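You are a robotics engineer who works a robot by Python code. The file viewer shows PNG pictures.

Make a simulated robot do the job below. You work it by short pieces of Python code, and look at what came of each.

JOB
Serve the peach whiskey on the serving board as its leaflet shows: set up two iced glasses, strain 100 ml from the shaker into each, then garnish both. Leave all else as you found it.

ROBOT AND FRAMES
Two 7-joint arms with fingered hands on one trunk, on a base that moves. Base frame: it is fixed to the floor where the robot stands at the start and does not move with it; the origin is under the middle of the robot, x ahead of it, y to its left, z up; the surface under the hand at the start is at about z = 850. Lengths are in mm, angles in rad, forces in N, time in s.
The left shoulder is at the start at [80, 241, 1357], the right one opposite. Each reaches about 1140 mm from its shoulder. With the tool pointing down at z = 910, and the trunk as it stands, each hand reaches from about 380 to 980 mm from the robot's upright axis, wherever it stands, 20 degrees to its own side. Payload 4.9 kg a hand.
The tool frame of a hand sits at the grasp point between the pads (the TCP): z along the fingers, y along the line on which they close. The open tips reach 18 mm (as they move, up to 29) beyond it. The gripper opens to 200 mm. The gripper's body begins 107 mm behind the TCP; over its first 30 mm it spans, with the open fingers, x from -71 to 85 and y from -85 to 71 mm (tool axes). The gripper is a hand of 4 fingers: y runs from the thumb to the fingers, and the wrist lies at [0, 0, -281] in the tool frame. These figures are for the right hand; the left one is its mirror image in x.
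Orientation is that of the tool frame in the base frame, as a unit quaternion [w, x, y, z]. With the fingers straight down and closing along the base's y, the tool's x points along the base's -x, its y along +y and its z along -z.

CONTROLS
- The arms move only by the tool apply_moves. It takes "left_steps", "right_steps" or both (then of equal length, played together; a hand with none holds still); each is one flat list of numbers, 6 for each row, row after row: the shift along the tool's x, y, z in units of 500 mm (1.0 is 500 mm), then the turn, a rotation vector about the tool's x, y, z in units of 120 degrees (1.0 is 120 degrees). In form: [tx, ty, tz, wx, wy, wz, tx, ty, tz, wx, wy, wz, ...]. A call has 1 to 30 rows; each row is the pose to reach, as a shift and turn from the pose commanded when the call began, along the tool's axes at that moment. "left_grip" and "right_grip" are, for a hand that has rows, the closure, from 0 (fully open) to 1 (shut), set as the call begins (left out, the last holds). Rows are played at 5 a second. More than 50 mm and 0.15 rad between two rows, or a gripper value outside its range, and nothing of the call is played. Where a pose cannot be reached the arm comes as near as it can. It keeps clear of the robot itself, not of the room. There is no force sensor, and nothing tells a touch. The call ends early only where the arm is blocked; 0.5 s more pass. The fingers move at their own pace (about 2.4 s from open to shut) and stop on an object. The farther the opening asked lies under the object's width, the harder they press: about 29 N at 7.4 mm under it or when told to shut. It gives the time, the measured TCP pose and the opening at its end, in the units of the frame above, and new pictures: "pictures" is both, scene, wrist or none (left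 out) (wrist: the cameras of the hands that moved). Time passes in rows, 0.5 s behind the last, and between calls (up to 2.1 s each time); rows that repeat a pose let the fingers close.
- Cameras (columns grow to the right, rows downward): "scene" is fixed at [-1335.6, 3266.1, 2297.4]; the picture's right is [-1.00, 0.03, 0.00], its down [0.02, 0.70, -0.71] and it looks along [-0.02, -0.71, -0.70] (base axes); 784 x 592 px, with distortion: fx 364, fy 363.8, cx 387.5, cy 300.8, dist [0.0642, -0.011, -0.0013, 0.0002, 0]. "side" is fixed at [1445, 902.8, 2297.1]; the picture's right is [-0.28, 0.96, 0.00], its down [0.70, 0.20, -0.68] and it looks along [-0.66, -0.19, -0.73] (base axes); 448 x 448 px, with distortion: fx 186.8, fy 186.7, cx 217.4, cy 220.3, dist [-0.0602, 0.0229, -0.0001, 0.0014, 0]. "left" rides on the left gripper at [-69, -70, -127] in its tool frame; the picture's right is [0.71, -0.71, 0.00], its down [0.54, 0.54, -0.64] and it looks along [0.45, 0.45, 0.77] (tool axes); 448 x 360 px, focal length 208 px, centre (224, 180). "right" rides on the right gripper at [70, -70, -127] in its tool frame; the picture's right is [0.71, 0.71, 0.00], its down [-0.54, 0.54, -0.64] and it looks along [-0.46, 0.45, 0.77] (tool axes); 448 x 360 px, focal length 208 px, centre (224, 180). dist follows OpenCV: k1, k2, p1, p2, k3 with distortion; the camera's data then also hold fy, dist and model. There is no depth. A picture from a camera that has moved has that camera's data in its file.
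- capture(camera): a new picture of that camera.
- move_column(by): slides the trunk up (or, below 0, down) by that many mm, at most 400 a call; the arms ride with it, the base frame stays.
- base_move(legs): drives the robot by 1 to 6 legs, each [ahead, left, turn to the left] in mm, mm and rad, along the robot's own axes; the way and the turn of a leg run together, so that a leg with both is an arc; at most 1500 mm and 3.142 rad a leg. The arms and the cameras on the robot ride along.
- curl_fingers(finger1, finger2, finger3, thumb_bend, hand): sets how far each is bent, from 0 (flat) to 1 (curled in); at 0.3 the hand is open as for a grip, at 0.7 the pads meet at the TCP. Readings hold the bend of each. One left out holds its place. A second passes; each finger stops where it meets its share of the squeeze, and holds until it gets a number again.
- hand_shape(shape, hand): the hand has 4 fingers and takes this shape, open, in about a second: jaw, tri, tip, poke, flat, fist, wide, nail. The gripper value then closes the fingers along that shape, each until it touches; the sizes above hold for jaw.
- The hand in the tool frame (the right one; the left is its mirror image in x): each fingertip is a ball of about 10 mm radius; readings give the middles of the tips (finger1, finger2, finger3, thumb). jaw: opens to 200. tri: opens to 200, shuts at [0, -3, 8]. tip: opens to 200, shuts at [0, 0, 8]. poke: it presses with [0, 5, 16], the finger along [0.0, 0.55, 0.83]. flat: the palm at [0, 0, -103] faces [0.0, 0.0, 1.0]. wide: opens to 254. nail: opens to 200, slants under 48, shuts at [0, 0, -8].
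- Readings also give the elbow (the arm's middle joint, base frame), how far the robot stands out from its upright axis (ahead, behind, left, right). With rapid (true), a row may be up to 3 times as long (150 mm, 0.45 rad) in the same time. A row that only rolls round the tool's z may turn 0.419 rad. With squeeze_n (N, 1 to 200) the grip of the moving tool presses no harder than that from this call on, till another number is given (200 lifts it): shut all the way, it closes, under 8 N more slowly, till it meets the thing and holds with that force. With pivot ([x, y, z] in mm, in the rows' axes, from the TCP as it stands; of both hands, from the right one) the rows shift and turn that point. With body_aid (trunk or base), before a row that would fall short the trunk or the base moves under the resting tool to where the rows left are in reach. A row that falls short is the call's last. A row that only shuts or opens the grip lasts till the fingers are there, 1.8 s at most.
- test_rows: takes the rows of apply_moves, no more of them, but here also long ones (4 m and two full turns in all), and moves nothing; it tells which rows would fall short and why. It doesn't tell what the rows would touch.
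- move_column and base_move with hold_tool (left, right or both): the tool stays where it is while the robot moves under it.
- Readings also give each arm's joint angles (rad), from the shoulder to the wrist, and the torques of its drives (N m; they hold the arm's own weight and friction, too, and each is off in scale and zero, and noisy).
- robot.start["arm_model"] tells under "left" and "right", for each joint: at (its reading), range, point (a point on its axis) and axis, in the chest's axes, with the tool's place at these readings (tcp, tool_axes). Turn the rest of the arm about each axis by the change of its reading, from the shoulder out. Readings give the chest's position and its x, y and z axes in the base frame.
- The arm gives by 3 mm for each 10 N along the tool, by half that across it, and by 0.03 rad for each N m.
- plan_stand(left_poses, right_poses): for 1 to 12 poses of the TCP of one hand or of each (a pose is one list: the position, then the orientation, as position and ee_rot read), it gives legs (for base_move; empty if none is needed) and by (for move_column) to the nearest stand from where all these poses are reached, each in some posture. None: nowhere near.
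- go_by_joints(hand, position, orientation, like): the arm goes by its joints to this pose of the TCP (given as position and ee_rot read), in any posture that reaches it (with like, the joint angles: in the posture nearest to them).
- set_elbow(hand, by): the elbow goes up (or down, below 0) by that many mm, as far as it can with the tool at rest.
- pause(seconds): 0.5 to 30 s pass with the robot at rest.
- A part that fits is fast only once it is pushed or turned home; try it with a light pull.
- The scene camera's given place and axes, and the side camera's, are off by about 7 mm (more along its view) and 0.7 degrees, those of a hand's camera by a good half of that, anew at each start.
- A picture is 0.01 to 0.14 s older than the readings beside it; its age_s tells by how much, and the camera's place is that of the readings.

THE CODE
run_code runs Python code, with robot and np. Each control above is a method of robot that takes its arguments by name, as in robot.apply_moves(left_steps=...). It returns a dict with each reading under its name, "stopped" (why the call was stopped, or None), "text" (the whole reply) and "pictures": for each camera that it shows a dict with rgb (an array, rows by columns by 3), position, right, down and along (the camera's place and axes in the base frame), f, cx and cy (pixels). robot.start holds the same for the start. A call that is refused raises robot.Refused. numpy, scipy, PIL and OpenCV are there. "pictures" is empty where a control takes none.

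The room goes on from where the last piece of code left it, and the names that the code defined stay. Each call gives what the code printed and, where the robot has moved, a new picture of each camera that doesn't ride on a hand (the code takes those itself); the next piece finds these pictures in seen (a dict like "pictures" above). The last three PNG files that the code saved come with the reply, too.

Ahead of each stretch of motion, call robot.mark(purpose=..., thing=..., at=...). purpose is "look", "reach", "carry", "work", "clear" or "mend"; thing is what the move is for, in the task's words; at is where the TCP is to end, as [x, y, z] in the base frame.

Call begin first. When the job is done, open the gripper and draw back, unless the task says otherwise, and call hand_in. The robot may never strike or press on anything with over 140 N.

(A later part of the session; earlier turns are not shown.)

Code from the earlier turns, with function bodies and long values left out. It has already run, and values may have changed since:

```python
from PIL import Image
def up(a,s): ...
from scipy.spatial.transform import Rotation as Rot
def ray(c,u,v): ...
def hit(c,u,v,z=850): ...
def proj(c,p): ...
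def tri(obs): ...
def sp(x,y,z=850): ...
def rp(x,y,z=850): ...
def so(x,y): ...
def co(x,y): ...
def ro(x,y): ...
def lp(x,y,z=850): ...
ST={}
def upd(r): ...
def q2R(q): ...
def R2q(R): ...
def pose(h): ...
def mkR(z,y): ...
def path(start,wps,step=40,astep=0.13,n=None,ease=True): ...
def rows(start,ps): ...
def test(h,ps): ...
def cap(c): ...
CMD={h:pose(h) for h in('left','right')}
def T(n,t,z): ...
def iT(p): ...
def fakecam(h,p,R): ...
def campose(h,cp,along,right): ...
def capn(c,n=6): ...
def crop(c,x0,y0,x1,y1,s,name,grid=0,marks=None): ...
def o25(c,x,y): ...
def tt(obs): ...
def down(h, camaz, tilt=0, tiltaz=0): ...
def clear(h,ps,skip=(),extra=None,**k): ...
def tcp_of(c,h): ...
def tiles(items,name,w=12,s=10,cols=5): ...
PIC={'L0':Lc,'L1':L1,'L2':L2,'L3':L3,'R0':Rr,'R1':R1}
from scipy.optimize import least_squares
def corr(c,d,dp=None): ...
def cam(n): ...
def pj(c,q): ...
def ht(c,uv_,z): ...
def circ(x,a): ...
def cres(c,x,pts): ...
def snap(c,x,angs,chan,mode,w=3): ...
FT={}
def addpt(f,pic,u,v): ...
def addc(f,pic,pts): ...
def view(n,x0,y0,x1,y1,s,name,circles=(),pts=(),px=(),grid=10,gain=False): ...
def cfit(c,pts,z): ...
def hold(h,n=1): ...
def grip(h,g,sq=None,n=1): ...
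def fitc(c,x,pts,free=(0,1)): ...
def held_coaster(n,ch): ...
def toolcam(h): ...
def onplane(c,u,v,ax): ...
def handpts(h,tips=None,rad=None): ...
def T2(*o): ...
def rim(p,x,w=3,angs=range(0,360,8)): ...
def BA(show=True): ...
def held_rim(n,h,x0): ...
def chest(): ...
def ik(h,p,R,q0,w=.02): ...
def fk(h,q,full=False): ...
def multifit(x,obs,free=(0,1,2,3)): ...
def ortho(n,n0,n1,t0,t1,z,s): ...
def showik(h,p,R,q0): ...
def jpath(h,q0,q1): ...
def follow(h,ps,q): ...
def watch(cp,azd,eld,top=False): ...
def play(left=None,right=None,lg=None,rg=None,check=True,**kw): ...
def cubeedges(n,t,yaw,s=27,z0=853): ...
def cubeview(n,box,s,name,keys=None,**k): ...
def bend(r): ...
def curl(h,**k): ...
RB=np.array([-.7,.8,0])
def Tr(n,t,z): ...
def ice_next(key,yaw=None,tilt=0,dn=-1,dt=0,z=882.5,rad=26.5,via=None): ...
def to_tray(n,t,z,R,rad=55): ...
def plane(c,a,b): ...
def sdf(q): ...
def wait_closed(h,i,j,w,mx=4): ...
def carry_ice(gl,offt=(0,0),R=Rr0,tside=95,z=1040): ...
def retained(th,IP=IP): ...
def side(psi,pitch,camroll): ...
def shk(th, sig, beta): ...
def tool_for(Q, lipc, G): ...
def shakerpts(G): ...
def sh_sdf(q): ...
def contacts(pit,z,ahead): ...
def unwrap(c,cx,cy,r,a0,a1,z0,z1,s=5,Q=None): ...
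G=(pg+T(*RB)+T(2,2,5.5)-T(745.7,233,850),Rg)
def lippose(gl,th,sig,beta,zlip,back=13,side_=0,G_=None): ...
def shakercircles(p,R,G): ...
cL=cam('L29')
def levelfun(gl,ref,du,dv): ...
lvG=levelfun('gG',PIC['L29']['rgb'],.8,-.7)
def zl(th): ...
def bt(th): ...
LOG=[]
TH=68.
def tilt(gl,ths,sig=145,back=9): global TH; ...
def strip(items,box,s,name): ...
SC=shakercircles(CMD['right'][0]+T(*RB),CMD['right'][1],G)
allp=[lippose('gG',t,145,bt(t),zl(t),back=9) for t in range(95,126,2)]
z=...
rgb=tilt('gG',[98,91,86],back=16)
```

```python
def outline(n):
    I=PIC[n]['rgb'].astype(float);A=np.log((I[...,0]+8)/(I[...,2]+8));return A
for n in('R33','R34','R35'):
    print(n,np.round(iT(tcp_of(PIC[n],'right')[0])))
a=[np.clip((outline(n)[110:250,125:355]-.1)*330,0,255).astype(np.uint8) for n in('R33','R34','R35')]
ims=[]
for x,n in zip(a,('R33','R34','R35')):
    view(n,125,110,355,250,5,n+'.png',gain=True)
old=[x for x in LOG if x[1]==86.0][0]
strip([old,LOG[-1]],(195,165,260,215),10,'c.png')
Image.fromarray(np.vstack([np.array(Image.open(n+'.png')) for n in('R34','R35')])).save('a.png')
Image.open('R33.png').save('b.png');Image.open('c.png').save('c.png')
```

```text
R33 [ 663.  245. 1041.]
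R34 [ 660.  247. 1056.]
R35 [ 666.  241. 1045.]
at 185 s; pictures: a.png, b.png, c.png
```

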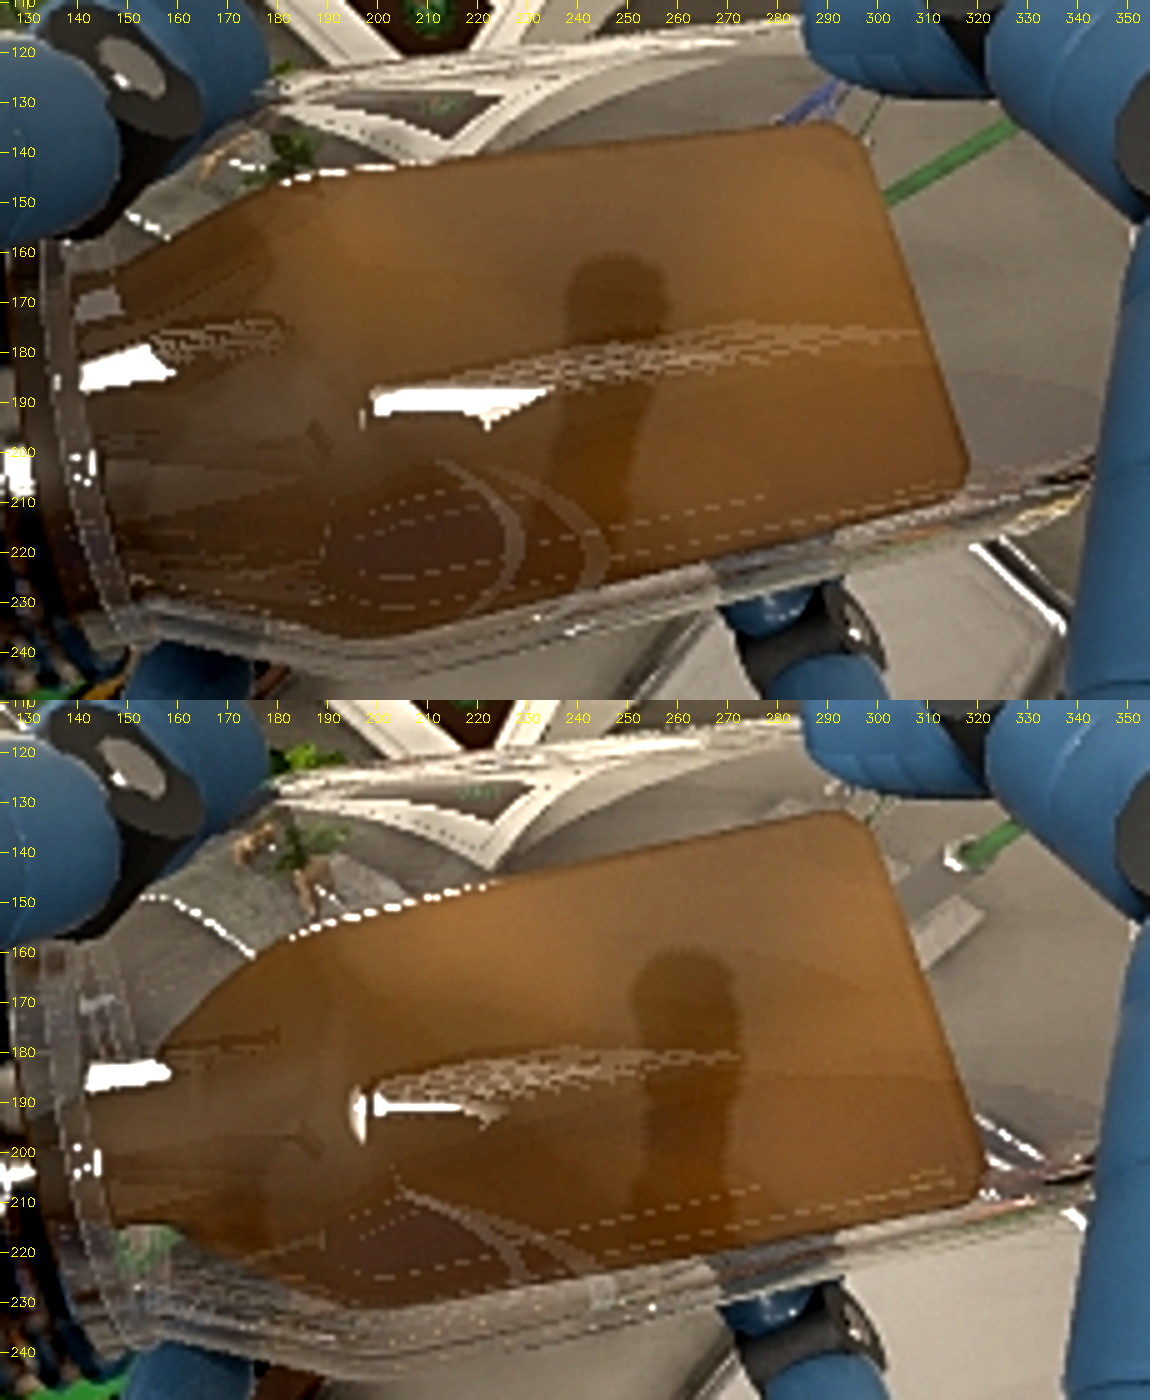

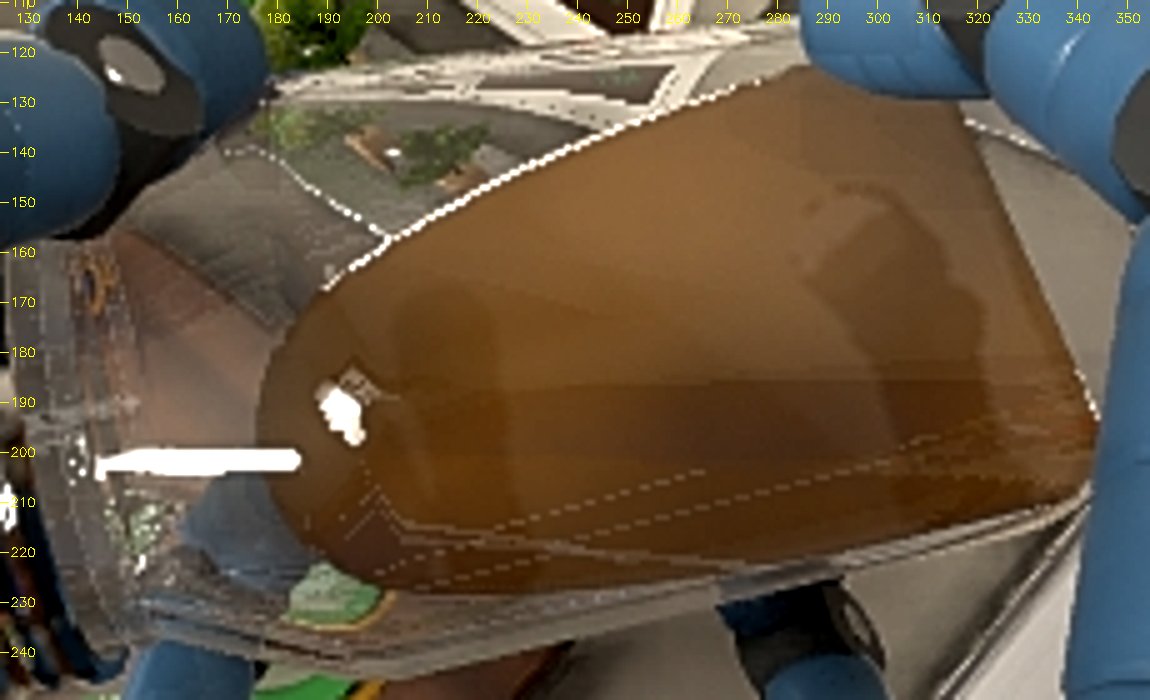

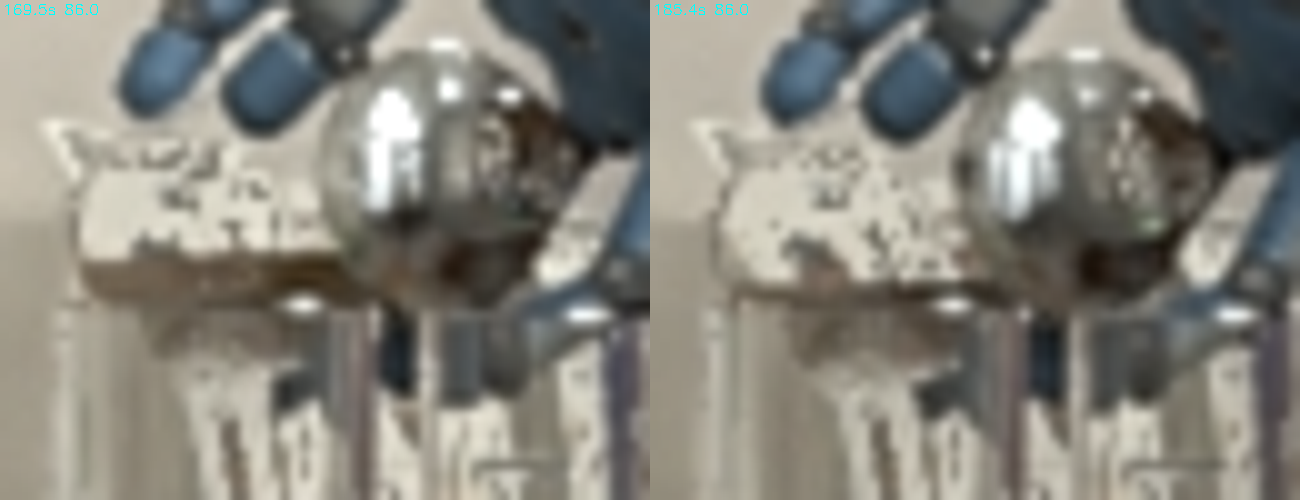

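```python
OUT={'R33':[(176,195),(177.5,181),(183,172.5),(190,166.7),(202,158),(220,147.6),(240,138.6),(260,130.7),(275,126),(319,138),(329,160),(338,180),(181,213),(190,221.5),(205,227),(230,228.5),(260,226)],
'R34':[(150,163),(165,154.3),(181,146.3),(200,142.7),(230,139),(260,136.3),(285,134.3),(299,142),(305,161),(312,182),(318,201),(310,210),(280,217),(250,224),(220,232),(200,237),(180,234.5),(160,230.5)],
'R35':[(158,176),(166,167.7),(183,157.3),(200,152.3),(225,146),(260,138),(288,131.8),(301,140),(307,159),(314,181),(321,202),(312,210.3),(280,216.3),(250,222.5),(220,228.5),(200,231),(185,227),(165,217)]}
def shpose(n,x,G=G):
    p,R=tcp_of(PIC[n],'right');Q=R*Rot.from_rotvec(x[3:6]/1000)*G[1].inv();c0=p+R.apply(x[:3])-Q.apply(G[0]);return c0,Q
def prof_(x): return np.array([(4.7,39),(6,41.3),(9,42.8),(x[6],42.8),(x[6]+x[7],x[8]),(165,x[8]),(172,17),(199,17)])
def surf_pts(n,x,L):
    b,Q=shpose(n,x);P_=prof_(x);H=np.r_[np.linspace(4.7,9,8),np.linspace(9.3,150,160)];r=np.interp(H,P_[:,0],P_[:,1])
    g=Q.inv().apply([0,0,1]);gr=np.hypot(g[0],g[1]);a0=np.arctan2(g[1],g[0]);cs=(L-b[2]-H*g[2])/(r*gr);ok=abs(cs)<=1
    br=[np.c_[r*np.cos(a0+s*np.arccos(np.clip(cs,-1,1))),r*np.sin(a0+s*np.arccos(np.clip(cs,-1,1))),H][ok] for s in(1,-1)]
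    return iT(b+Q.apply(np.vstack([br[0][::-1],br[1],br[0][-1:]])))
def vol(n,x,L):
    b,Q=shpose(n,x);P_=prof_(x);H=np.linspace(4.7,199,600);r=np.interp(H,P_[:,0],P_[:,1]);g=Q.inv().apply([0,0,1]);gr=np.hypot(g[0],g[1])
    d=np.clip((L-b[2]-H*g[2])/(r*gr),-1,1);return np.trapezoid(r*r*(np.arccos(-d)+d*np.sqrt(1-d*d)),H)/1000,np.degrees(np.arccos(g[2]))
def pdist(pts,poly):
    a,b=poly[:-1],poly[1:];ab=b-a;t=np.clip(((pts[:,None]-a)*ab).sum(2)/np.maximum((ab*ab).sum(1),1e-9),0,1)
    return np.linalg.norm(pts[:,None]-a-t[...,None]*ab,axis=2).min(1)
from scipy.optimize import brentq
def lev(n,x,V): return brentq(lambda L:vol(n,x,L)[0]-V,900,1200)
def f(x):
    r=[]
    for n,V in(('R33',230),('R34',230),('R35',x[9])):
        r.append(pdist(np.array(OUT[n],float),pj(cam(n),surf_pts(n,x,lev(n,x,V)))))
    return np.r_[np.concatenate(r),x[:3]/4,x[3:6]/30,(x[6:9]-[115,30,30])/4]
for V0 in(120,160):
    s=least_squares(f,np.r_[np.zeros(6),115,30,30,V0],loss='soft_l1',diff_step=None,x_scale=[1,1,1,10,10,10,1,1,1,5]);X=s.x
    print(X,np.sqrt(np.mean(s.fun[:53]**2)),[round(vol(n,X,1000)[1],1) for n in OUT])
for n,V in(('R34',230),('R35',X[9])):view(n,125,110,355,250,5,n+'.png',gain=True,px=pj(cam(n),surf_pts(n,X,lev(n,X,V))))
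```

```text
[  0.9   1.6  -1.8   7.3  -0.4 -24.5 119.1  28.9  29.8 150.6] 0.9814992011575762 [np.float64(69.0), np.float64(94.2), np.float64(86.8)]
[  0.9   1.6  -1.8   7.3  -0.4 -24.5 119.1  28.9  29.8 150.6] 0.9814982294788359 [np.float64(69.0), np.float64(94.2), np.float64(86.8)]
at 185 s; pictures: R34.png, R35.png
```

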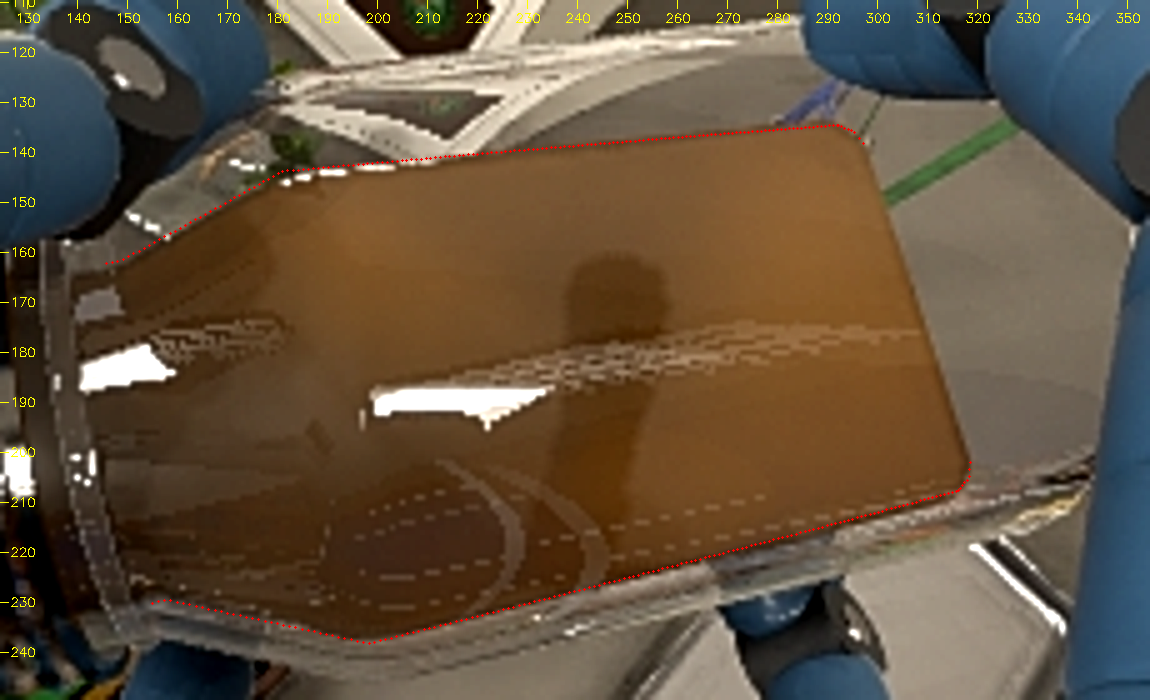

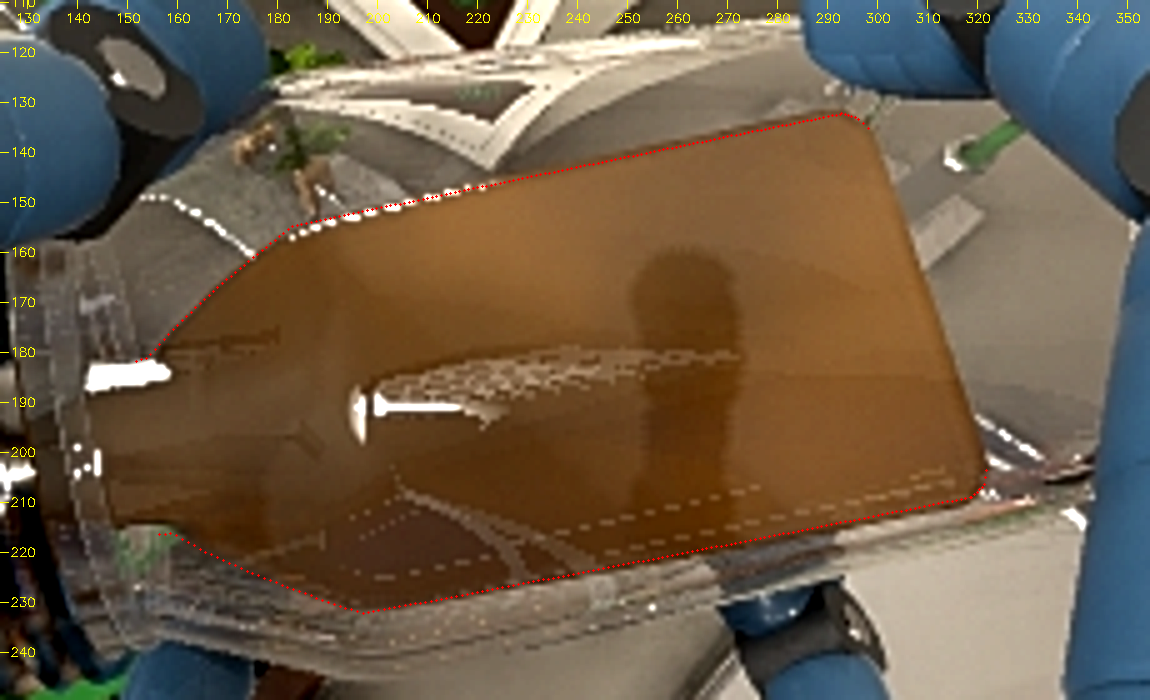

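```python
def zat(c,gl,u,v,off=0,du=0,dv=0):
    # height at which the ray passes the glass axis (off: mm beyond it)
    g=FT[gl];o=iT(c['position']);d=iT(ray(c,u-du,v-dv));w=g[:2]-o[:2];s=(np.linalg.norm(w)+off)/np.linalg.norm(d[:2]);return o[2]+s*d[2]
print('rim H',zat(cL,'gH',238,183.6),'rim G',zat(cL,'gG',206,182.8))
print('H floor near/far',zat(cL,'gH',238,109.7,-27),zat(cL,'gH',238,116.3,27))
print('H cubes',[zat(cL,'gH',238,v,0) for v in(130.2,146,162)])
print('G cubes',[zat(cL,'gG',206,v,0) for v in(144.8,156.5,167.7)])
print('G liquid bottom near',zat(cL,'gG',206,131.3,-27),'top far',zat(cL,'gG',206,153.6,27))
dH=np.linalg.norm(FT['gH'][:2]-iT(cL['position'])[:2]);print(dH,(252.5-223.3)/208.3*dH/2,(254.7-221.7)/208.3*dH/2)
view('L19',210,95,265,125,20,'a.png',gain=True,grid=5)
view('L31',188,120,224,175,20,'b.png',gain=True,grid=5)
view('R5',175,168,275,240,12,'c.png',gain=True,circles=[np.r_[FT['gG'][:3],r] for r in(27,29.5)])
```

```text
rim H 1015.233318501389 rim G 1014.1729856652688
H floor near/far 888.6400411974307 882.7666638504413
H cubes [np.float64(917.0366796055246), np.float64(946.1563113991112), np.float64(975.5886384815548)]
G cubes [np.float64(914.3578338275236), np.float64(945.1367162049307), np.float64(974.561619841445)]
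G liquid bottom near 885.4230575439096 top far 933.7735560269227
382.7896691409859 26.83019284425536 30.321793282891342
at 185 s; pictures: a.png, b.png, c.png
```

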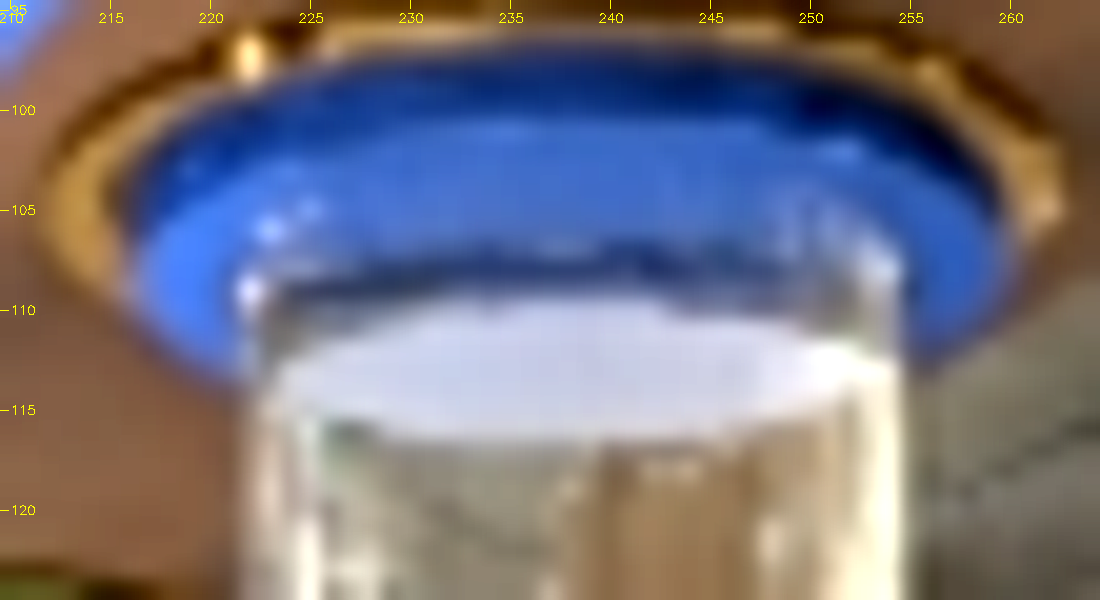

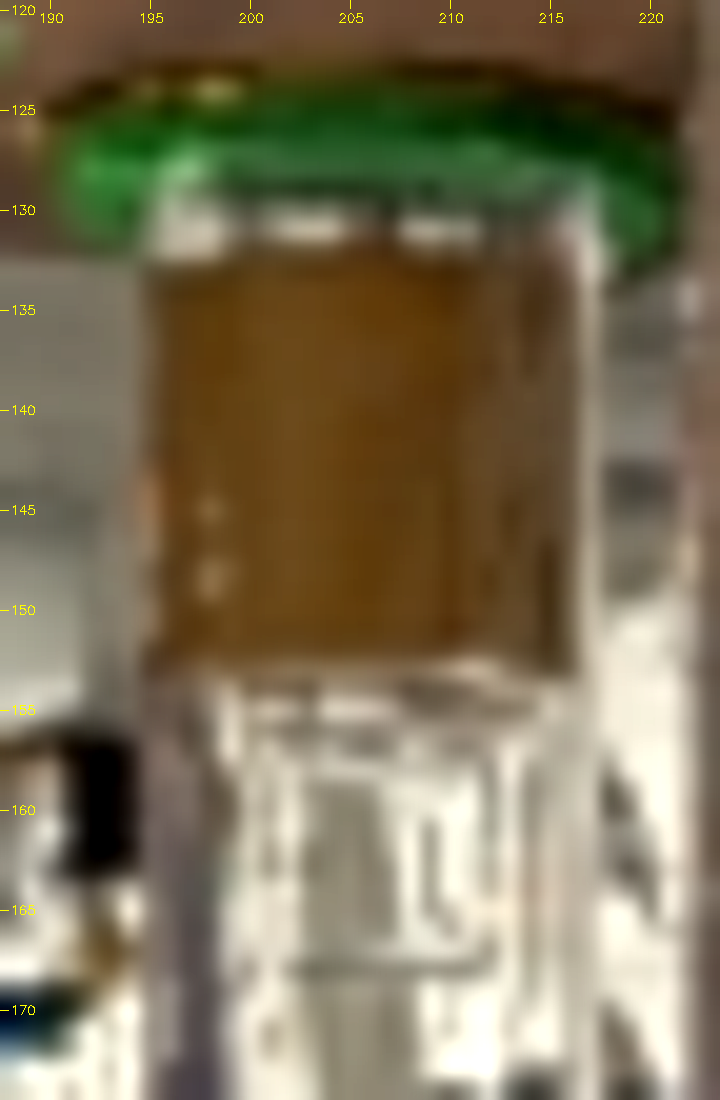

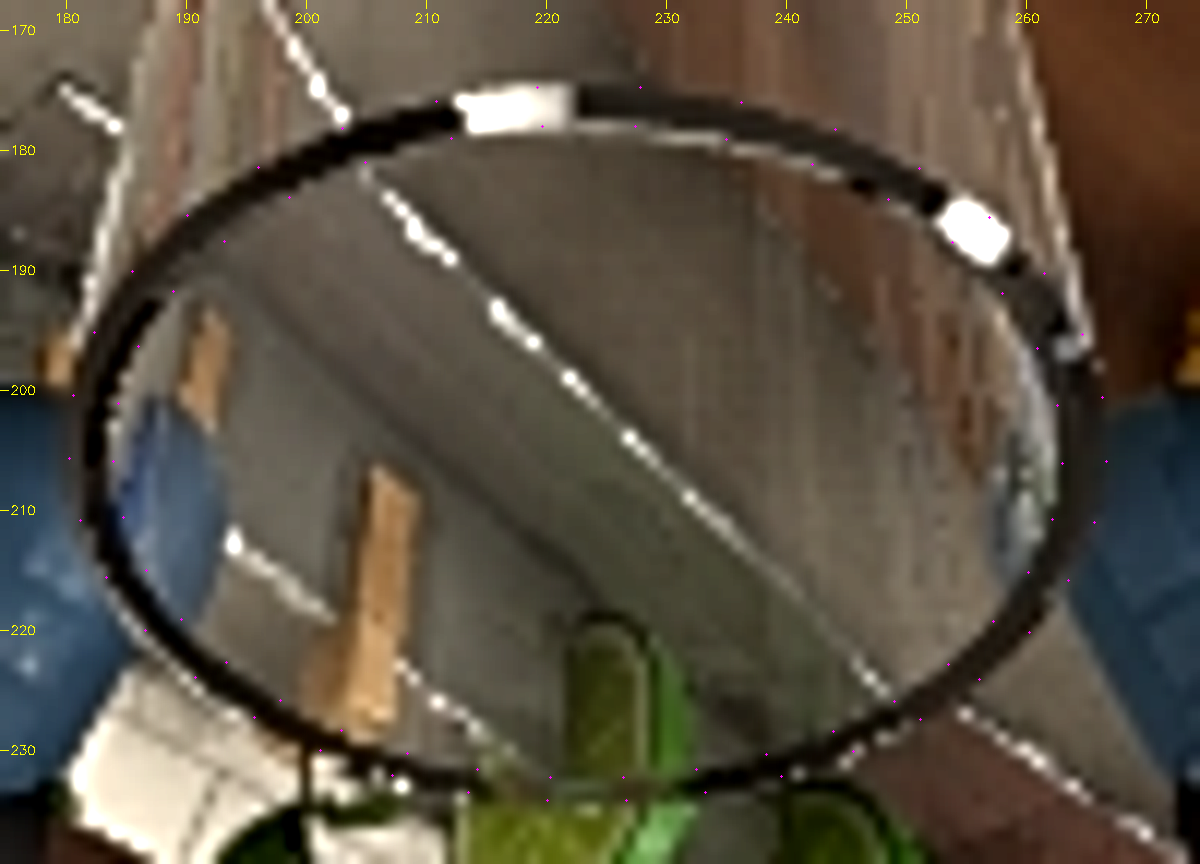

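```python
PIC['L32']=capn('left',8)
def big(a,box,s):
    x0,y0,x1,y1=box;return np.array(Image.fromarray(a[y0:y1,x0:x1][::-1,::-1]).resize(((x1-x0)*s,(y1-y0)*s),Image.BICUBIC))
box=(150,85,235,145)
A=PIC['L29']['rgb'].astype(float);B=PIC['L32']['rgb'].astype(float)
g=lambda x:np.clip(x*1.8,0,255).astype(np.uint8)
Image.fromarray(np.vstack([np.hstack([big(g(A),box,8),big(g(B),box,8)]),np.hstack([big(np.clip(128+4*(B-A),0,255).astype(np.uint8),box,8)]*2)])).save('a.png')
strip(LOG[-4:-1],(190,160,222,205),13,'b.png')
view('R35',60,200,220,330,8,'c.png',gain=True)
```

```text
at 185 s; pictures: a.png, b.png, c.png
```

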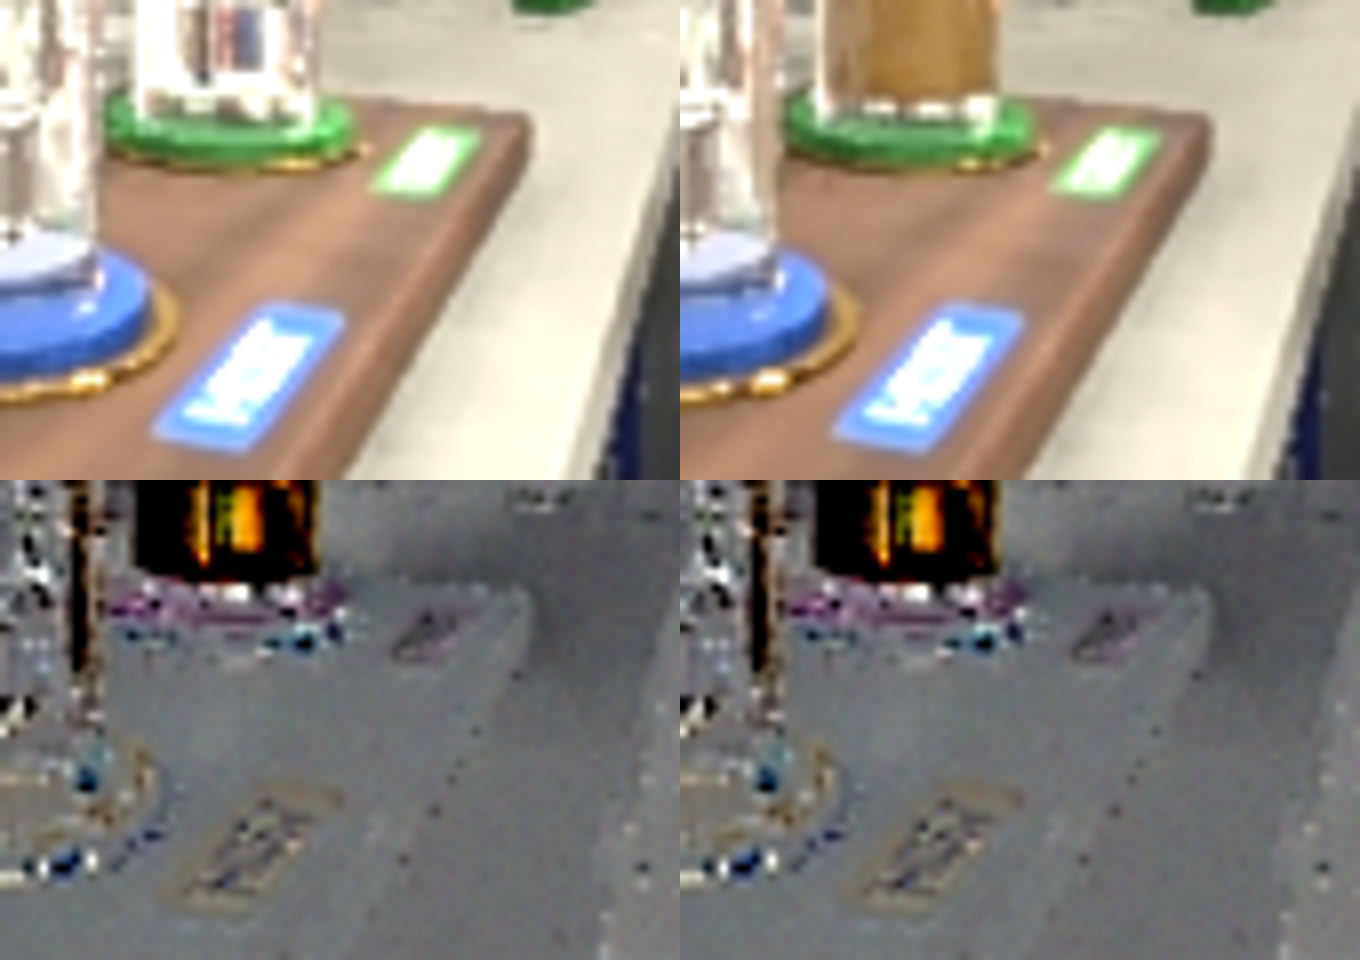

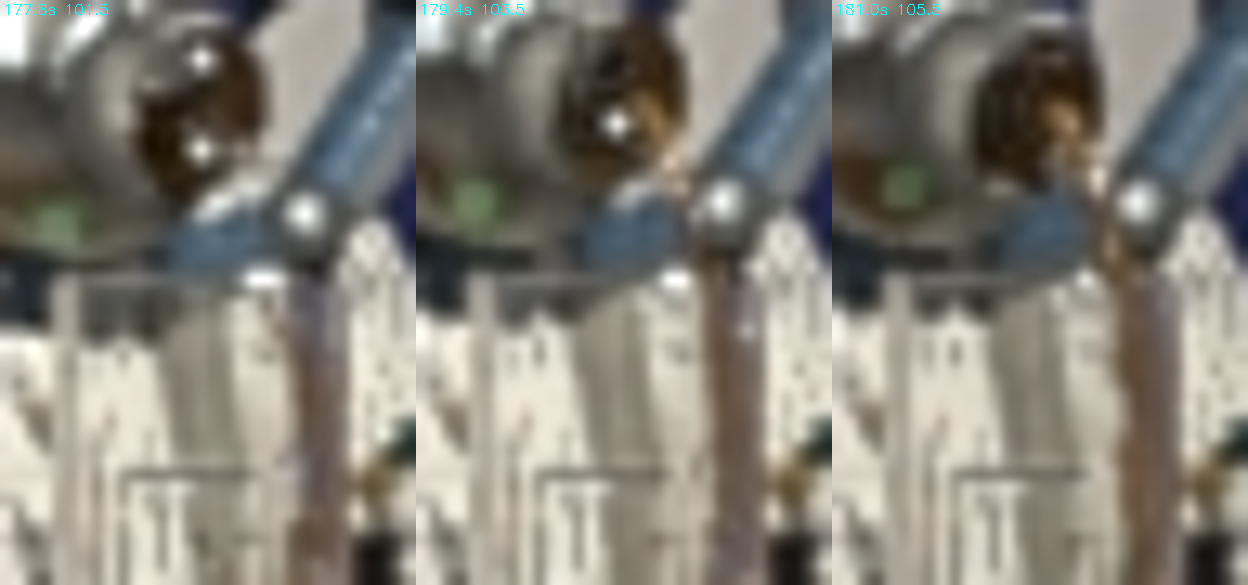

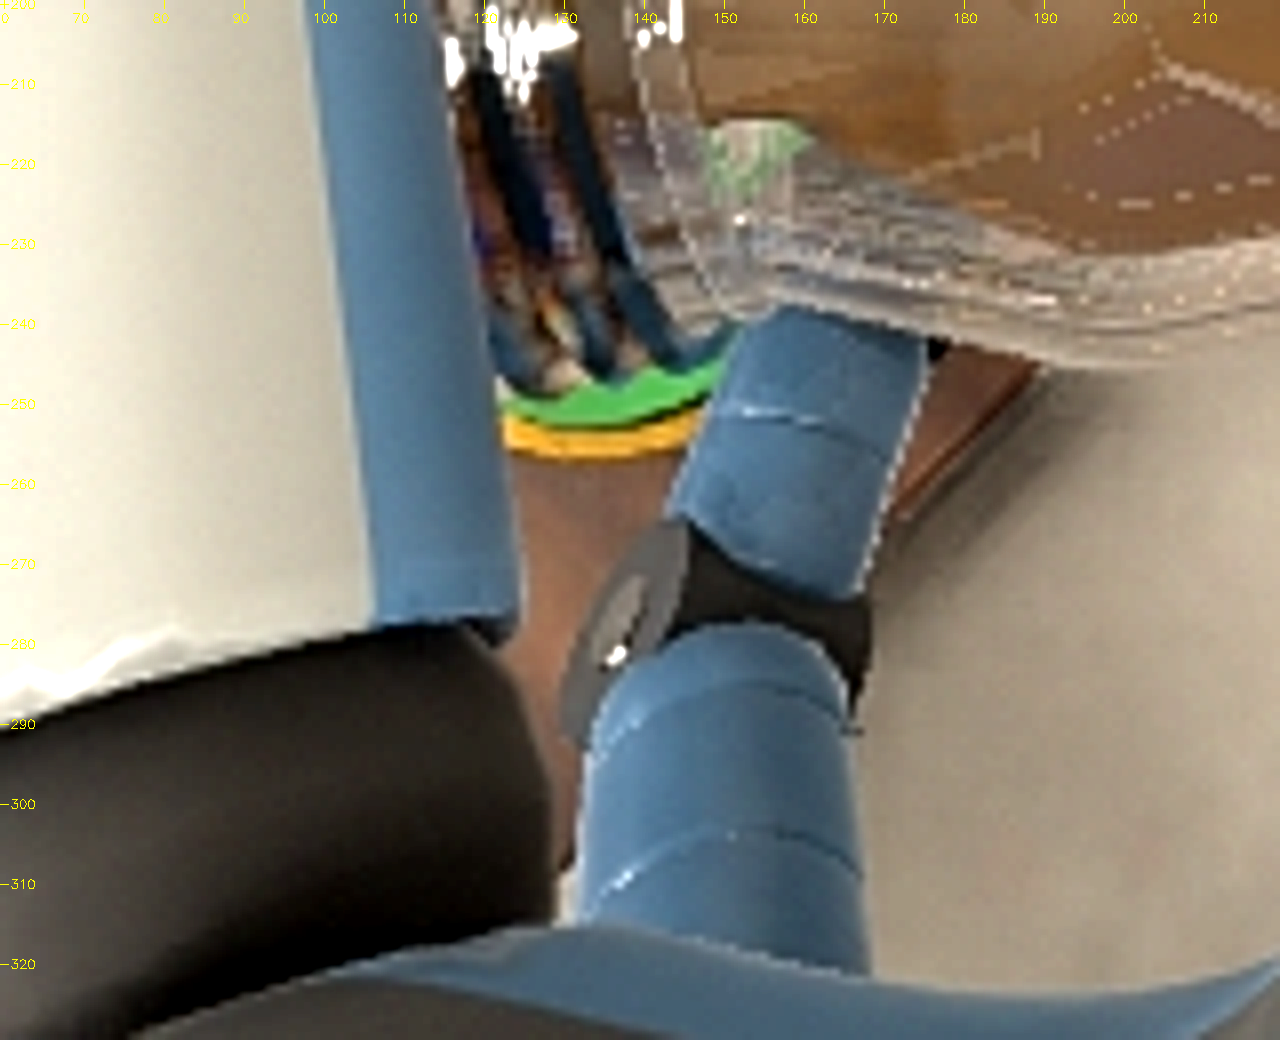

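```python
PF=np.array([(4.7,39),(6,41.3),(9,42.8),(119,42.8),(148,29.8),(165,29.8),(172,17),(199,17)])
def Vof(th,head,PF=PF):
    t=np.radians(th+.7);H=np.linspace(4.7,199,300);r=np.interp(H,PF[:,0],PF[:,1]);L=199*np.cos(t)+head
    d=np.clip((L-H*np.cos(t))/(r*np.sin(t)),-1,1);return np.trapezoid(r*r*(np.arccos(-d)+d*np.sqrt(1-d*d)),H)/1000
def head(th,V,PF=PF): return brentq(lambda h:Vof(th,h,PF)-V,-250,250)
for V in(230,190,158,130,100,70,50,30):print(V,[(t,round(head(t,V),1)) for t in(95.5,99.5,101.5,103.5,105.5,110,115,120,130,140)])
print([(t,th) for t,th,_ in LOG[-8:]])
for t,th,rgb in LOG[-5:]:
    zs,d=lvG(rgb,True);print(t,th,np.round(d[::8],2).tolist())
```

```text
230 [(95.5, -2.8), (99.5, 4.7), (101.5, 8.4), (103.5, 12.0), (105.5, 15.6), (110, 23.4), (115, 31.6), (120, 39.0), (130, 52.3), (140, 63.7)]
190 [(95.5, -5.9), (99.5, 1.6), (101.5, 5.2), (103.5, 8.7), (105.5, 12.2), (110, 19.5), (115, 27.1), (120, 34.2), (130, 46.5), (140, 57.2)]
158 [(95.5, -8.5), (99.5, -1.0), (101.5, 2.5), (103.5, 6.0), (105.5, 9.3), (110, 16.2), (115, 23.3), (120, 30.0), (130, 41.7), (140, 51.6)]
130 [(95.5, -10.9), (99.5, -3.5), (101.5, 0.1), (103.5, 3.4), (105.5, 6.6), (110, 13.0), (115, 19.7), (120, 26.0), (130, 37.2), (140, 46.4)]
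100 [(95.5, -13.6), (99.5, -6.2), (101.5, -2.8), (103.5, 0.3), (105.5, 3.3), (110, 9.4), (115, 15.5), (120, 21.3), (130, 31.8), (140, 40.5)]
70 [(95.5, -16.7), (99.5, -9.4), (101.5, -6.1), (103.5, -3.2), (105.5, -0.4), (110, 5.3), (115, 11.0), (120, 16.1), (130, 25.6), (140, 33.6)]
50 [(95.5, -19.1), (99.5, -11.8), (101.5, -8.7), (103.5, -5.9), (105.5, -3.3), (110, 2.2), (115, 7.5), (120, 12.3), (130, 20.7), (140, 27.6)]
30 [(95.5, -21.9), (99.5, -14.9), (101.5, -11.9), (103.5, -9.2), (105.5, -6.7), (110, -1.6), (115, 3.4), (120, 7.7), (130, 14.5), (140, 19.6)]
[(174.2, 93.5), (175.1, 95.5), (176.0, 97.5), (176.9, 99.5), (177.8, 101.5), (179.4, 103.5), (181.0, 105.5), (185.4, 86)]
176.9 99.5 [0.01, -0.01, -0.01, -0.01, -0.0, -0.01, -0.01, -0.0, 0.0, -0.0, -0.01, -0.01, -0.0, 0.0, 0.0, 0.0, 0.0, -0.0, 0.0, -0.0, 0.0, 0.0, -0.0, -0.0, -0.0, -0.0, 0.0, 0.01, 0.01]
177.8 101.5 [0.02, 0.0, -0.0, 0.01, 0.02, 0.01, 0.01, 0.01, 0.02, 0.0, -0.0, -0.0, 0.0, 0.01, 0.0, 0.02, 0.02, 0.0, 0.0, 0.01, 0.01, 0.01, 0.01, 0.02, 0.01, 0.0, 0.01, 0.02, 0.03]
179.4 103.5 [0.51, 0.32, 0.08, 0.06, 0.05, 0.02, 0.03, 0.08, 0.05, 0.04, 0.02, 0.01, 0.02, 0.02, 0.02, 0.03, 0.02, 0.01, 0.01, 0.0, 0.01, 0.01, 0.02, 0.02, 0.02, 0.0, 0.02, 0.02, 0.03]
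181.0 105.5 [0.6, 0.59, 0.46, 0.33, 0.3, 0.12, 0.13, 0.1, 0.04, 0.03, 0.02, 0.01, 0.02, 0.02, 0.02, 0.03, 0.01, 0.01, 0.01, 0.01, 0.01, 0.01, 0.01, 0.01, 0.02, 0.01, 0.01, 0.02, 0.03]
185.4 86 [0.62, 0.61, 0.55, 0.5, 0.54, 0.51, 0.55, 0.61, 0.6, 0.57, 0.58, 0.58, 0.43, 0.17, 0.05, 0.02, 0.0, 0.0, 0.0, 0.0, 0.01, 0.01, 0.01, 0.01, 0.01, 0.01, 0.01, 0.02, 0.01]
at 185 s; pictures: none, as the robot has not moved
```

```python
def zl(th): return float(np.interp(th,[68,80,88,100,110],[1068,1045,1034,1030,1027]))
def simulate(ths,V,th0,k=2.55,h0=6.5,p=1):
    tt_=np.arange(0,.2*len(ths)+.6,.05);cmd=np.interp(tt_-.25,np.arange(len(ths)+1)*.2,np.r_[th0,ths]);V0=V
    for t in cmd:
        if t>92:V-=.05*k*max(head(t,V)-h0,0)**p
    return V0-V
seq=[93,99,104,107]+[108]*7+[103,96,92]
print(simulate(seq,156,86),simulate(seq,156,86,5.8,6.5,.5),simulate(seq,156,86,3.5,0,.5))
allp=[lippose('gG',t,145,bt(t),zl(t),back=20) for t in seq]
print(clear('right',allp,rad=66,extra=shakerpts(G),skip=('shaker','cap','neck')))
robot.mark(purpose="work",thing="strain 100 ml into the GUEST glass",at=list(allp[6][0]))
rgb=tilt('gG',seq,back=20);print(ST['time'],lvG(rgb))
PIC['L33']=capn('left',4);PIC['R36']=capn('right',2);print(lvG(PIC['L33']['rgb']))
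view('L33',170,100,290,220,10,'b.png')
```

```text
20.77456520215037 21.348197891181343 21.7884134773702
{'glassG': (11, 10)}
188.8 948.5
948.5
at 189 s; pictures: scene, side, b.png
```

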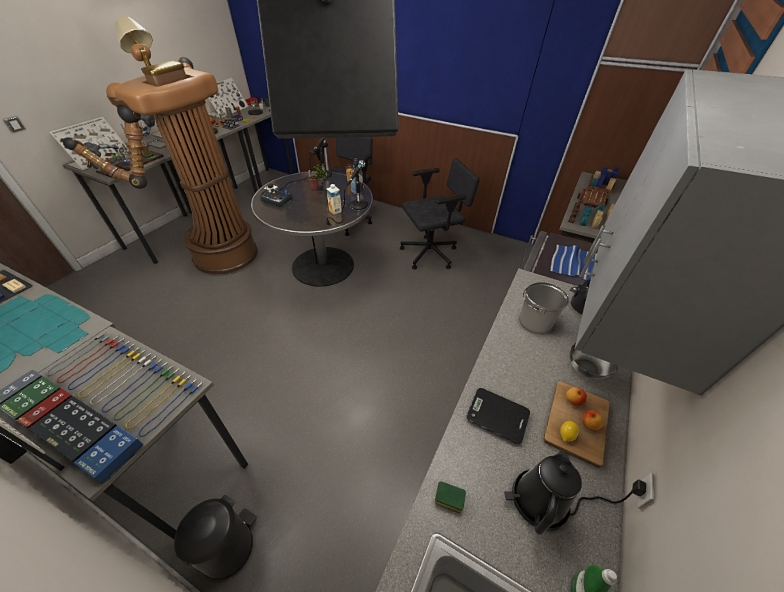

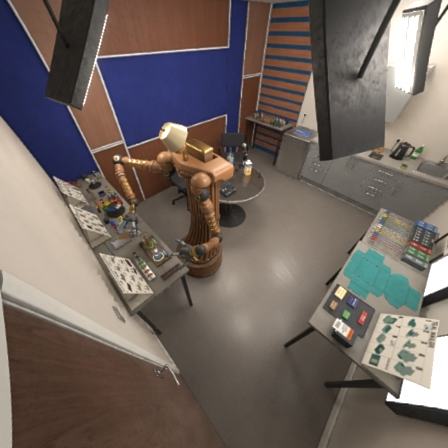

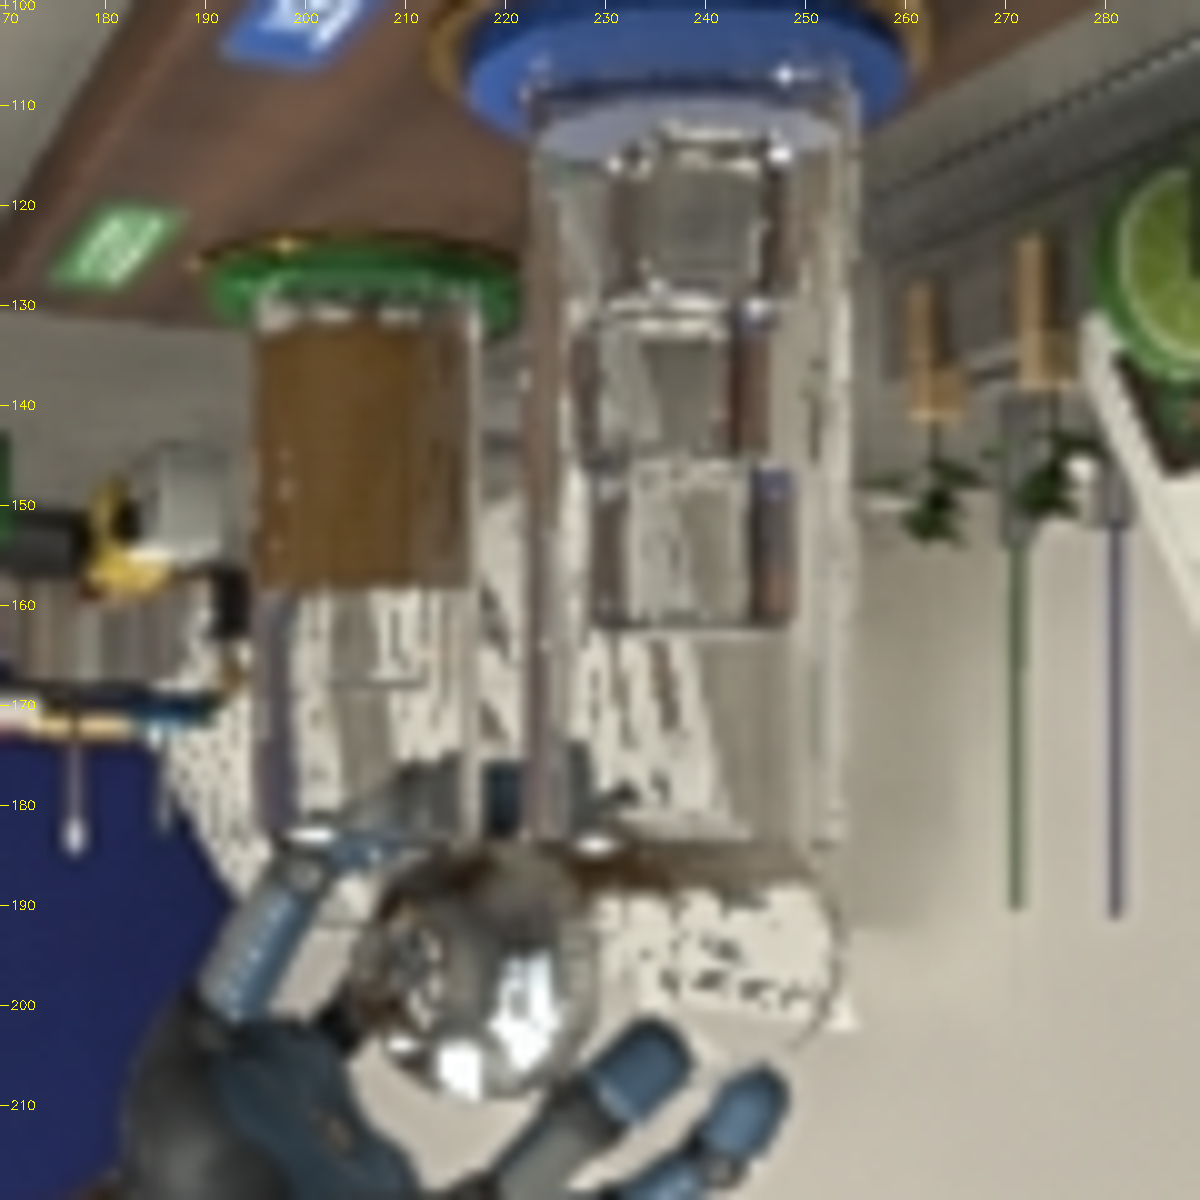

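```python
import inspect
out=[]
for f in ['lippose','tilt','levelfun','head','simulate','strip','play','path','cap','capn','view','cam']:
    try:
        out.append(inspect.getsource(globals()[f]))
    except Exception as e:
        fn=globals().get(f)
        out.append(f+' ERR '+str(e)+' '+(str(inspect.signature(fn)) if fn else ''))
print('\n'.join(out))
print(TH,bt,zl,type(G))
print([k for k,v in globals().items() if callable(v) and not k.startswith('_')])
```

```text
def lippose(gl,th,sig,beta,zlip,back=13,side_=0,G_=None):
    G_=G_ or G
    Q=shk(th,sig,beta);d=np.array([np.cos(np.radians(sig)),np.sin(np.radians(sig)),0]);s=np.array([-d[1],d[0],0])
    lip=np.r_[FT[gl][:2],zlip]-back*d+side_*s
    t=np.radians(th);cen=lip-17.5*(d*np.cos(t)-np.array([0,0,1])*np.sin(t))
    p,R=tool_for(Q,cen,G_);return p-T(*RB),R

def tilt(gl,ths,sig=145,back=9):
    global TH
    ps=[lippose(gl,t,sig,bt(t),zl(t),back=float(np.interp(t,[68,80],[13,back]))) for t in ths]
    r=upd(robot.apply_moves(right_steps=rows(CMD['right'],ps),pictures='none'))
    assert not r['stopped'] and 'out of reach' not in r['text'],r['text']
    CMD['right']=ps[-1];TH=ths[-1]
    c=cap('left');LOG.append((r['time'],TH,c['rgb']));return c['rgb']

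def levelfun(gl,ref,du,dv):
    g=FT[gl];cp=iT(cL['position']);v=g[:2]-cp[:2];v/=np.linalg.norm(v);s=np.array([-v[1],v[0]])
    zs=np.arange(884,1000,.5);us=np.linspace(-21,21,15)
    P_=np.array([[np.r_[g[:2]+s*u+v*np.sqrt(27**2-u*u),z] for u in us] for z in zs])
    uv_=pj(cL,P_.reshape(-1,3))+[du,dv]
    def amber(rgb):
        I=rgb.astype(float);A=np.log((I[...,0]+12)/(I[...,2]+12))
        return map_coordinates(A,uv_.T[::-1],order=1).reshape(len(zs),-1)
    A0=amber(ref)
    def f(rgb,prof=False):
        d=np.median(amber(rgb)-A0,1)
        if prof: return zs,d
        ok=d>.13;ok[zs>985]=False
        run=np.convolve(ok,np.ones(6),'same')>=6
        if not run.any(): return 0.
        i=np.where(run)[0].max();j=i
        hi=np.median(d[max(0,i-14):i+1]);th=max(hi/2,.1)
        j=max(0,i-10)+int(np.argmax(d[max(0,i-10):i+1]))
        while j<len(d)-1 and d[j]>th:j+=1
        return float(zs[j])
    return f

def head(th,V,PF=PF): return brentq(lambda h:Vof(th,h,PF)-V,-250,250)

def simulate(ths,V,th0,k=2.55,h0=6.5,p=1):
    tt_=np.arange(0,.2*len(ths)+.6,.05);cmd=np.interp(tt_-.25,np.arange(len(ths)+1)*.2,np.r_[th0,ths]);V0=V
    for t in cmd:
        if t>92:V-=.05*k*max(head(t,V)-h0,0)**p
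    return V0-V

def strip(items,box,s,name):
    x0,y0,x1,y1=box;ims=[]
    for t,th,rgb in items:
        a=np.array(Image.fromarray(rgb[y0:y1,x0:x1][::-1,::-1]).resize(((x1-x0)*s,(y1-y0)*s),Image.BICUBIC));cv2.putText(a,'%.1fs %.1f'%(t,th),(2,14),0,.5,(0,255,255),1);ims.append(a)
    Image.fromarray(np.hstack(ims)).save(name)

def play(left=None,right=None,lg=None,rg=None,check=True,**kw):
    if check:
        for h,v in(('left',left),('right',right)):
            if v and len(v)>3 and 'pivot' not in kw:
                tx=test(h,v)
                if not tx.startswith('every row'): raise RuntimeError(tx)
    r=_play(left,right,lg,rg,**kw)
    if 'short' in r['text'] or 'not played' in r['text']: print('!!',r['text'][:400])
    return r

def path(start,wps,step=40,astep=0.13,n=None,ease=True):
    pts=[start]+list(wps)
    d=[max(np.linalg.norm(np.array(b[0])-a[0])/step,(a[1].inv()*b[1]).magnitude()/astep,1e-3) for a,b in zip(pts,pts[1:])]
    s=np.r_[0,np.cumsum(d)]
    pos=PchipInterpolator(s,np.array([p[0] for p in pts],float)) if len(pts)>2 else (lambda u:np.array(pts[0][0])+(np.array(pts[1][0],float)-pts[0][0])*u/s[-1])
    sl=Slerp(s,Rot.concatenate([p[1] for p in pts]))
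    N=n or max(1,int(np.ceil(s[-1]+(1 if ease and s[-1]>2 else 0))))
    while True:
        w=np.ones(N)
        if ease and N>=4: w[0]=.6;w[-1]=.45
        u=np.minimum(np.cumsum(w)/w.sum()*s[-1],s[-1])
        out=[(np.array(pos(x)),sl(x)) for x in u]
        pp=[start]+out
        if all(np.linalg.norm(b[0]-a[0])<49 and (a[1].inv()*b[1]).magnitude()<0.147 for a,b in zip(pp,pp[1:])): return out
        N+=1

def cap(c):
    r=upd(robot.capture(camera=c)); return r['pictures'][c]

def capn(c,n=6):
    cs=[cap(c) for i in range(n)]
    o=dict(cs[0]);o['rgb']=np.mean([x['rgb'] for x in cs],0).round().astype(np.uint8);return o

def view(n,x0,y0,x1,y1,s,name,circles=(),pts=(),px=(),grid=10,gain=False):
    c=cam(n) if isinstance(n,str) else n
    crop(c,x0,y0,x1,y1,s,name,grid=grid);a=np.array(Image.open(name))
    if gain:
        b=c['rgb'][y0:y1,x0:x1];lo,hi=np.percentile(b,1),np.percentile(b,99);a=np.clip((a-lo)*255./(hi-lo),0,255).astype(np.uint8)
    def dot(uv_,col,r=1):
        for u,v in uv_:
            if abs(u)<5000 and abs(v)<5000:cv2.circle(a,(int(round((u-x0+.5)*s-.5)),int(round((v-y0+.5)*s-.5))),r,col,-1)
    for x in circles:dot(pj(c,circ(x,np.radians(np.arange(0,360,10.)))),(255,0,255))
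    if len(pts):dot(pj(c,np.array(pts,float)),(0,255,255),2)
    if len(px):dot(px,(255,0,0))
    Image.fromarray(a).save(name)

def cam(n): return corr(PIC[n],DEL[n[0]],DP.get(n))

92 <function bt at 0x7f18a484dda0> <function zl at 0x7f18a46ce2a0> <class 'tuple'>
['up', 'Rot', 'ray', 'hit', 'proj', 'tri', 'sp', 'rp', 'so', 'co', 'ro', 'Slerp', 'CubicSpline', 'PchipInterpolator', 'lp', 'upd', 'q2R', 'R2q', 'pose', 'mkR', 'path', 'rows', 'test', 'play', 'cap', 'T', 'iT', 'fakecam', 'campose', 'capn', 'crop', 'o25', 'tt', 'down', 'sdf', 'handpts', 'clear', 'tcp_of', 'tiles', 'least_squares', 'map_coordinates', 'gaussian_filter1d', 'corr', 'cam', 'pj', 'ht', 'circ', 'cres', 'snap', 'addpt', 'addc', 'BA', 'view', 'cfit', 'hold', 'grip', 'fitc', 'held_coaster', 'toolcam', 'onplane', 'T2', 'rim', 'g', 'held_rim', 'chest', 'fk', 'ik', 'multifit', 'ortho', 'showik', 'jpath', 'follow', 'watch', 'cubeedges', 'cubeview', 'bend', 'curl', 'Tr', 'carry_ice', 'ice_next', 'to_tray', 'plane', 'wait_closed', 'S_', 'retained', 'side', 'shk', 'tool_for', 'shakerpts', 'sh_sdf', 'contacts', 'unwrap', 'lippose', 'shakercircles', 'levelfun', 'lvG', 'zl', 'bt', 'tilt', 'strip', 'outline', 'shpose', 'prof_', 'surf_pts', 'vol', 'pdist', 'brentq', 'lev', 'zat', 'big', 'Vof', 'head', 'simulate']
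at 189 s; pictures: none, as the robot has not moved
```

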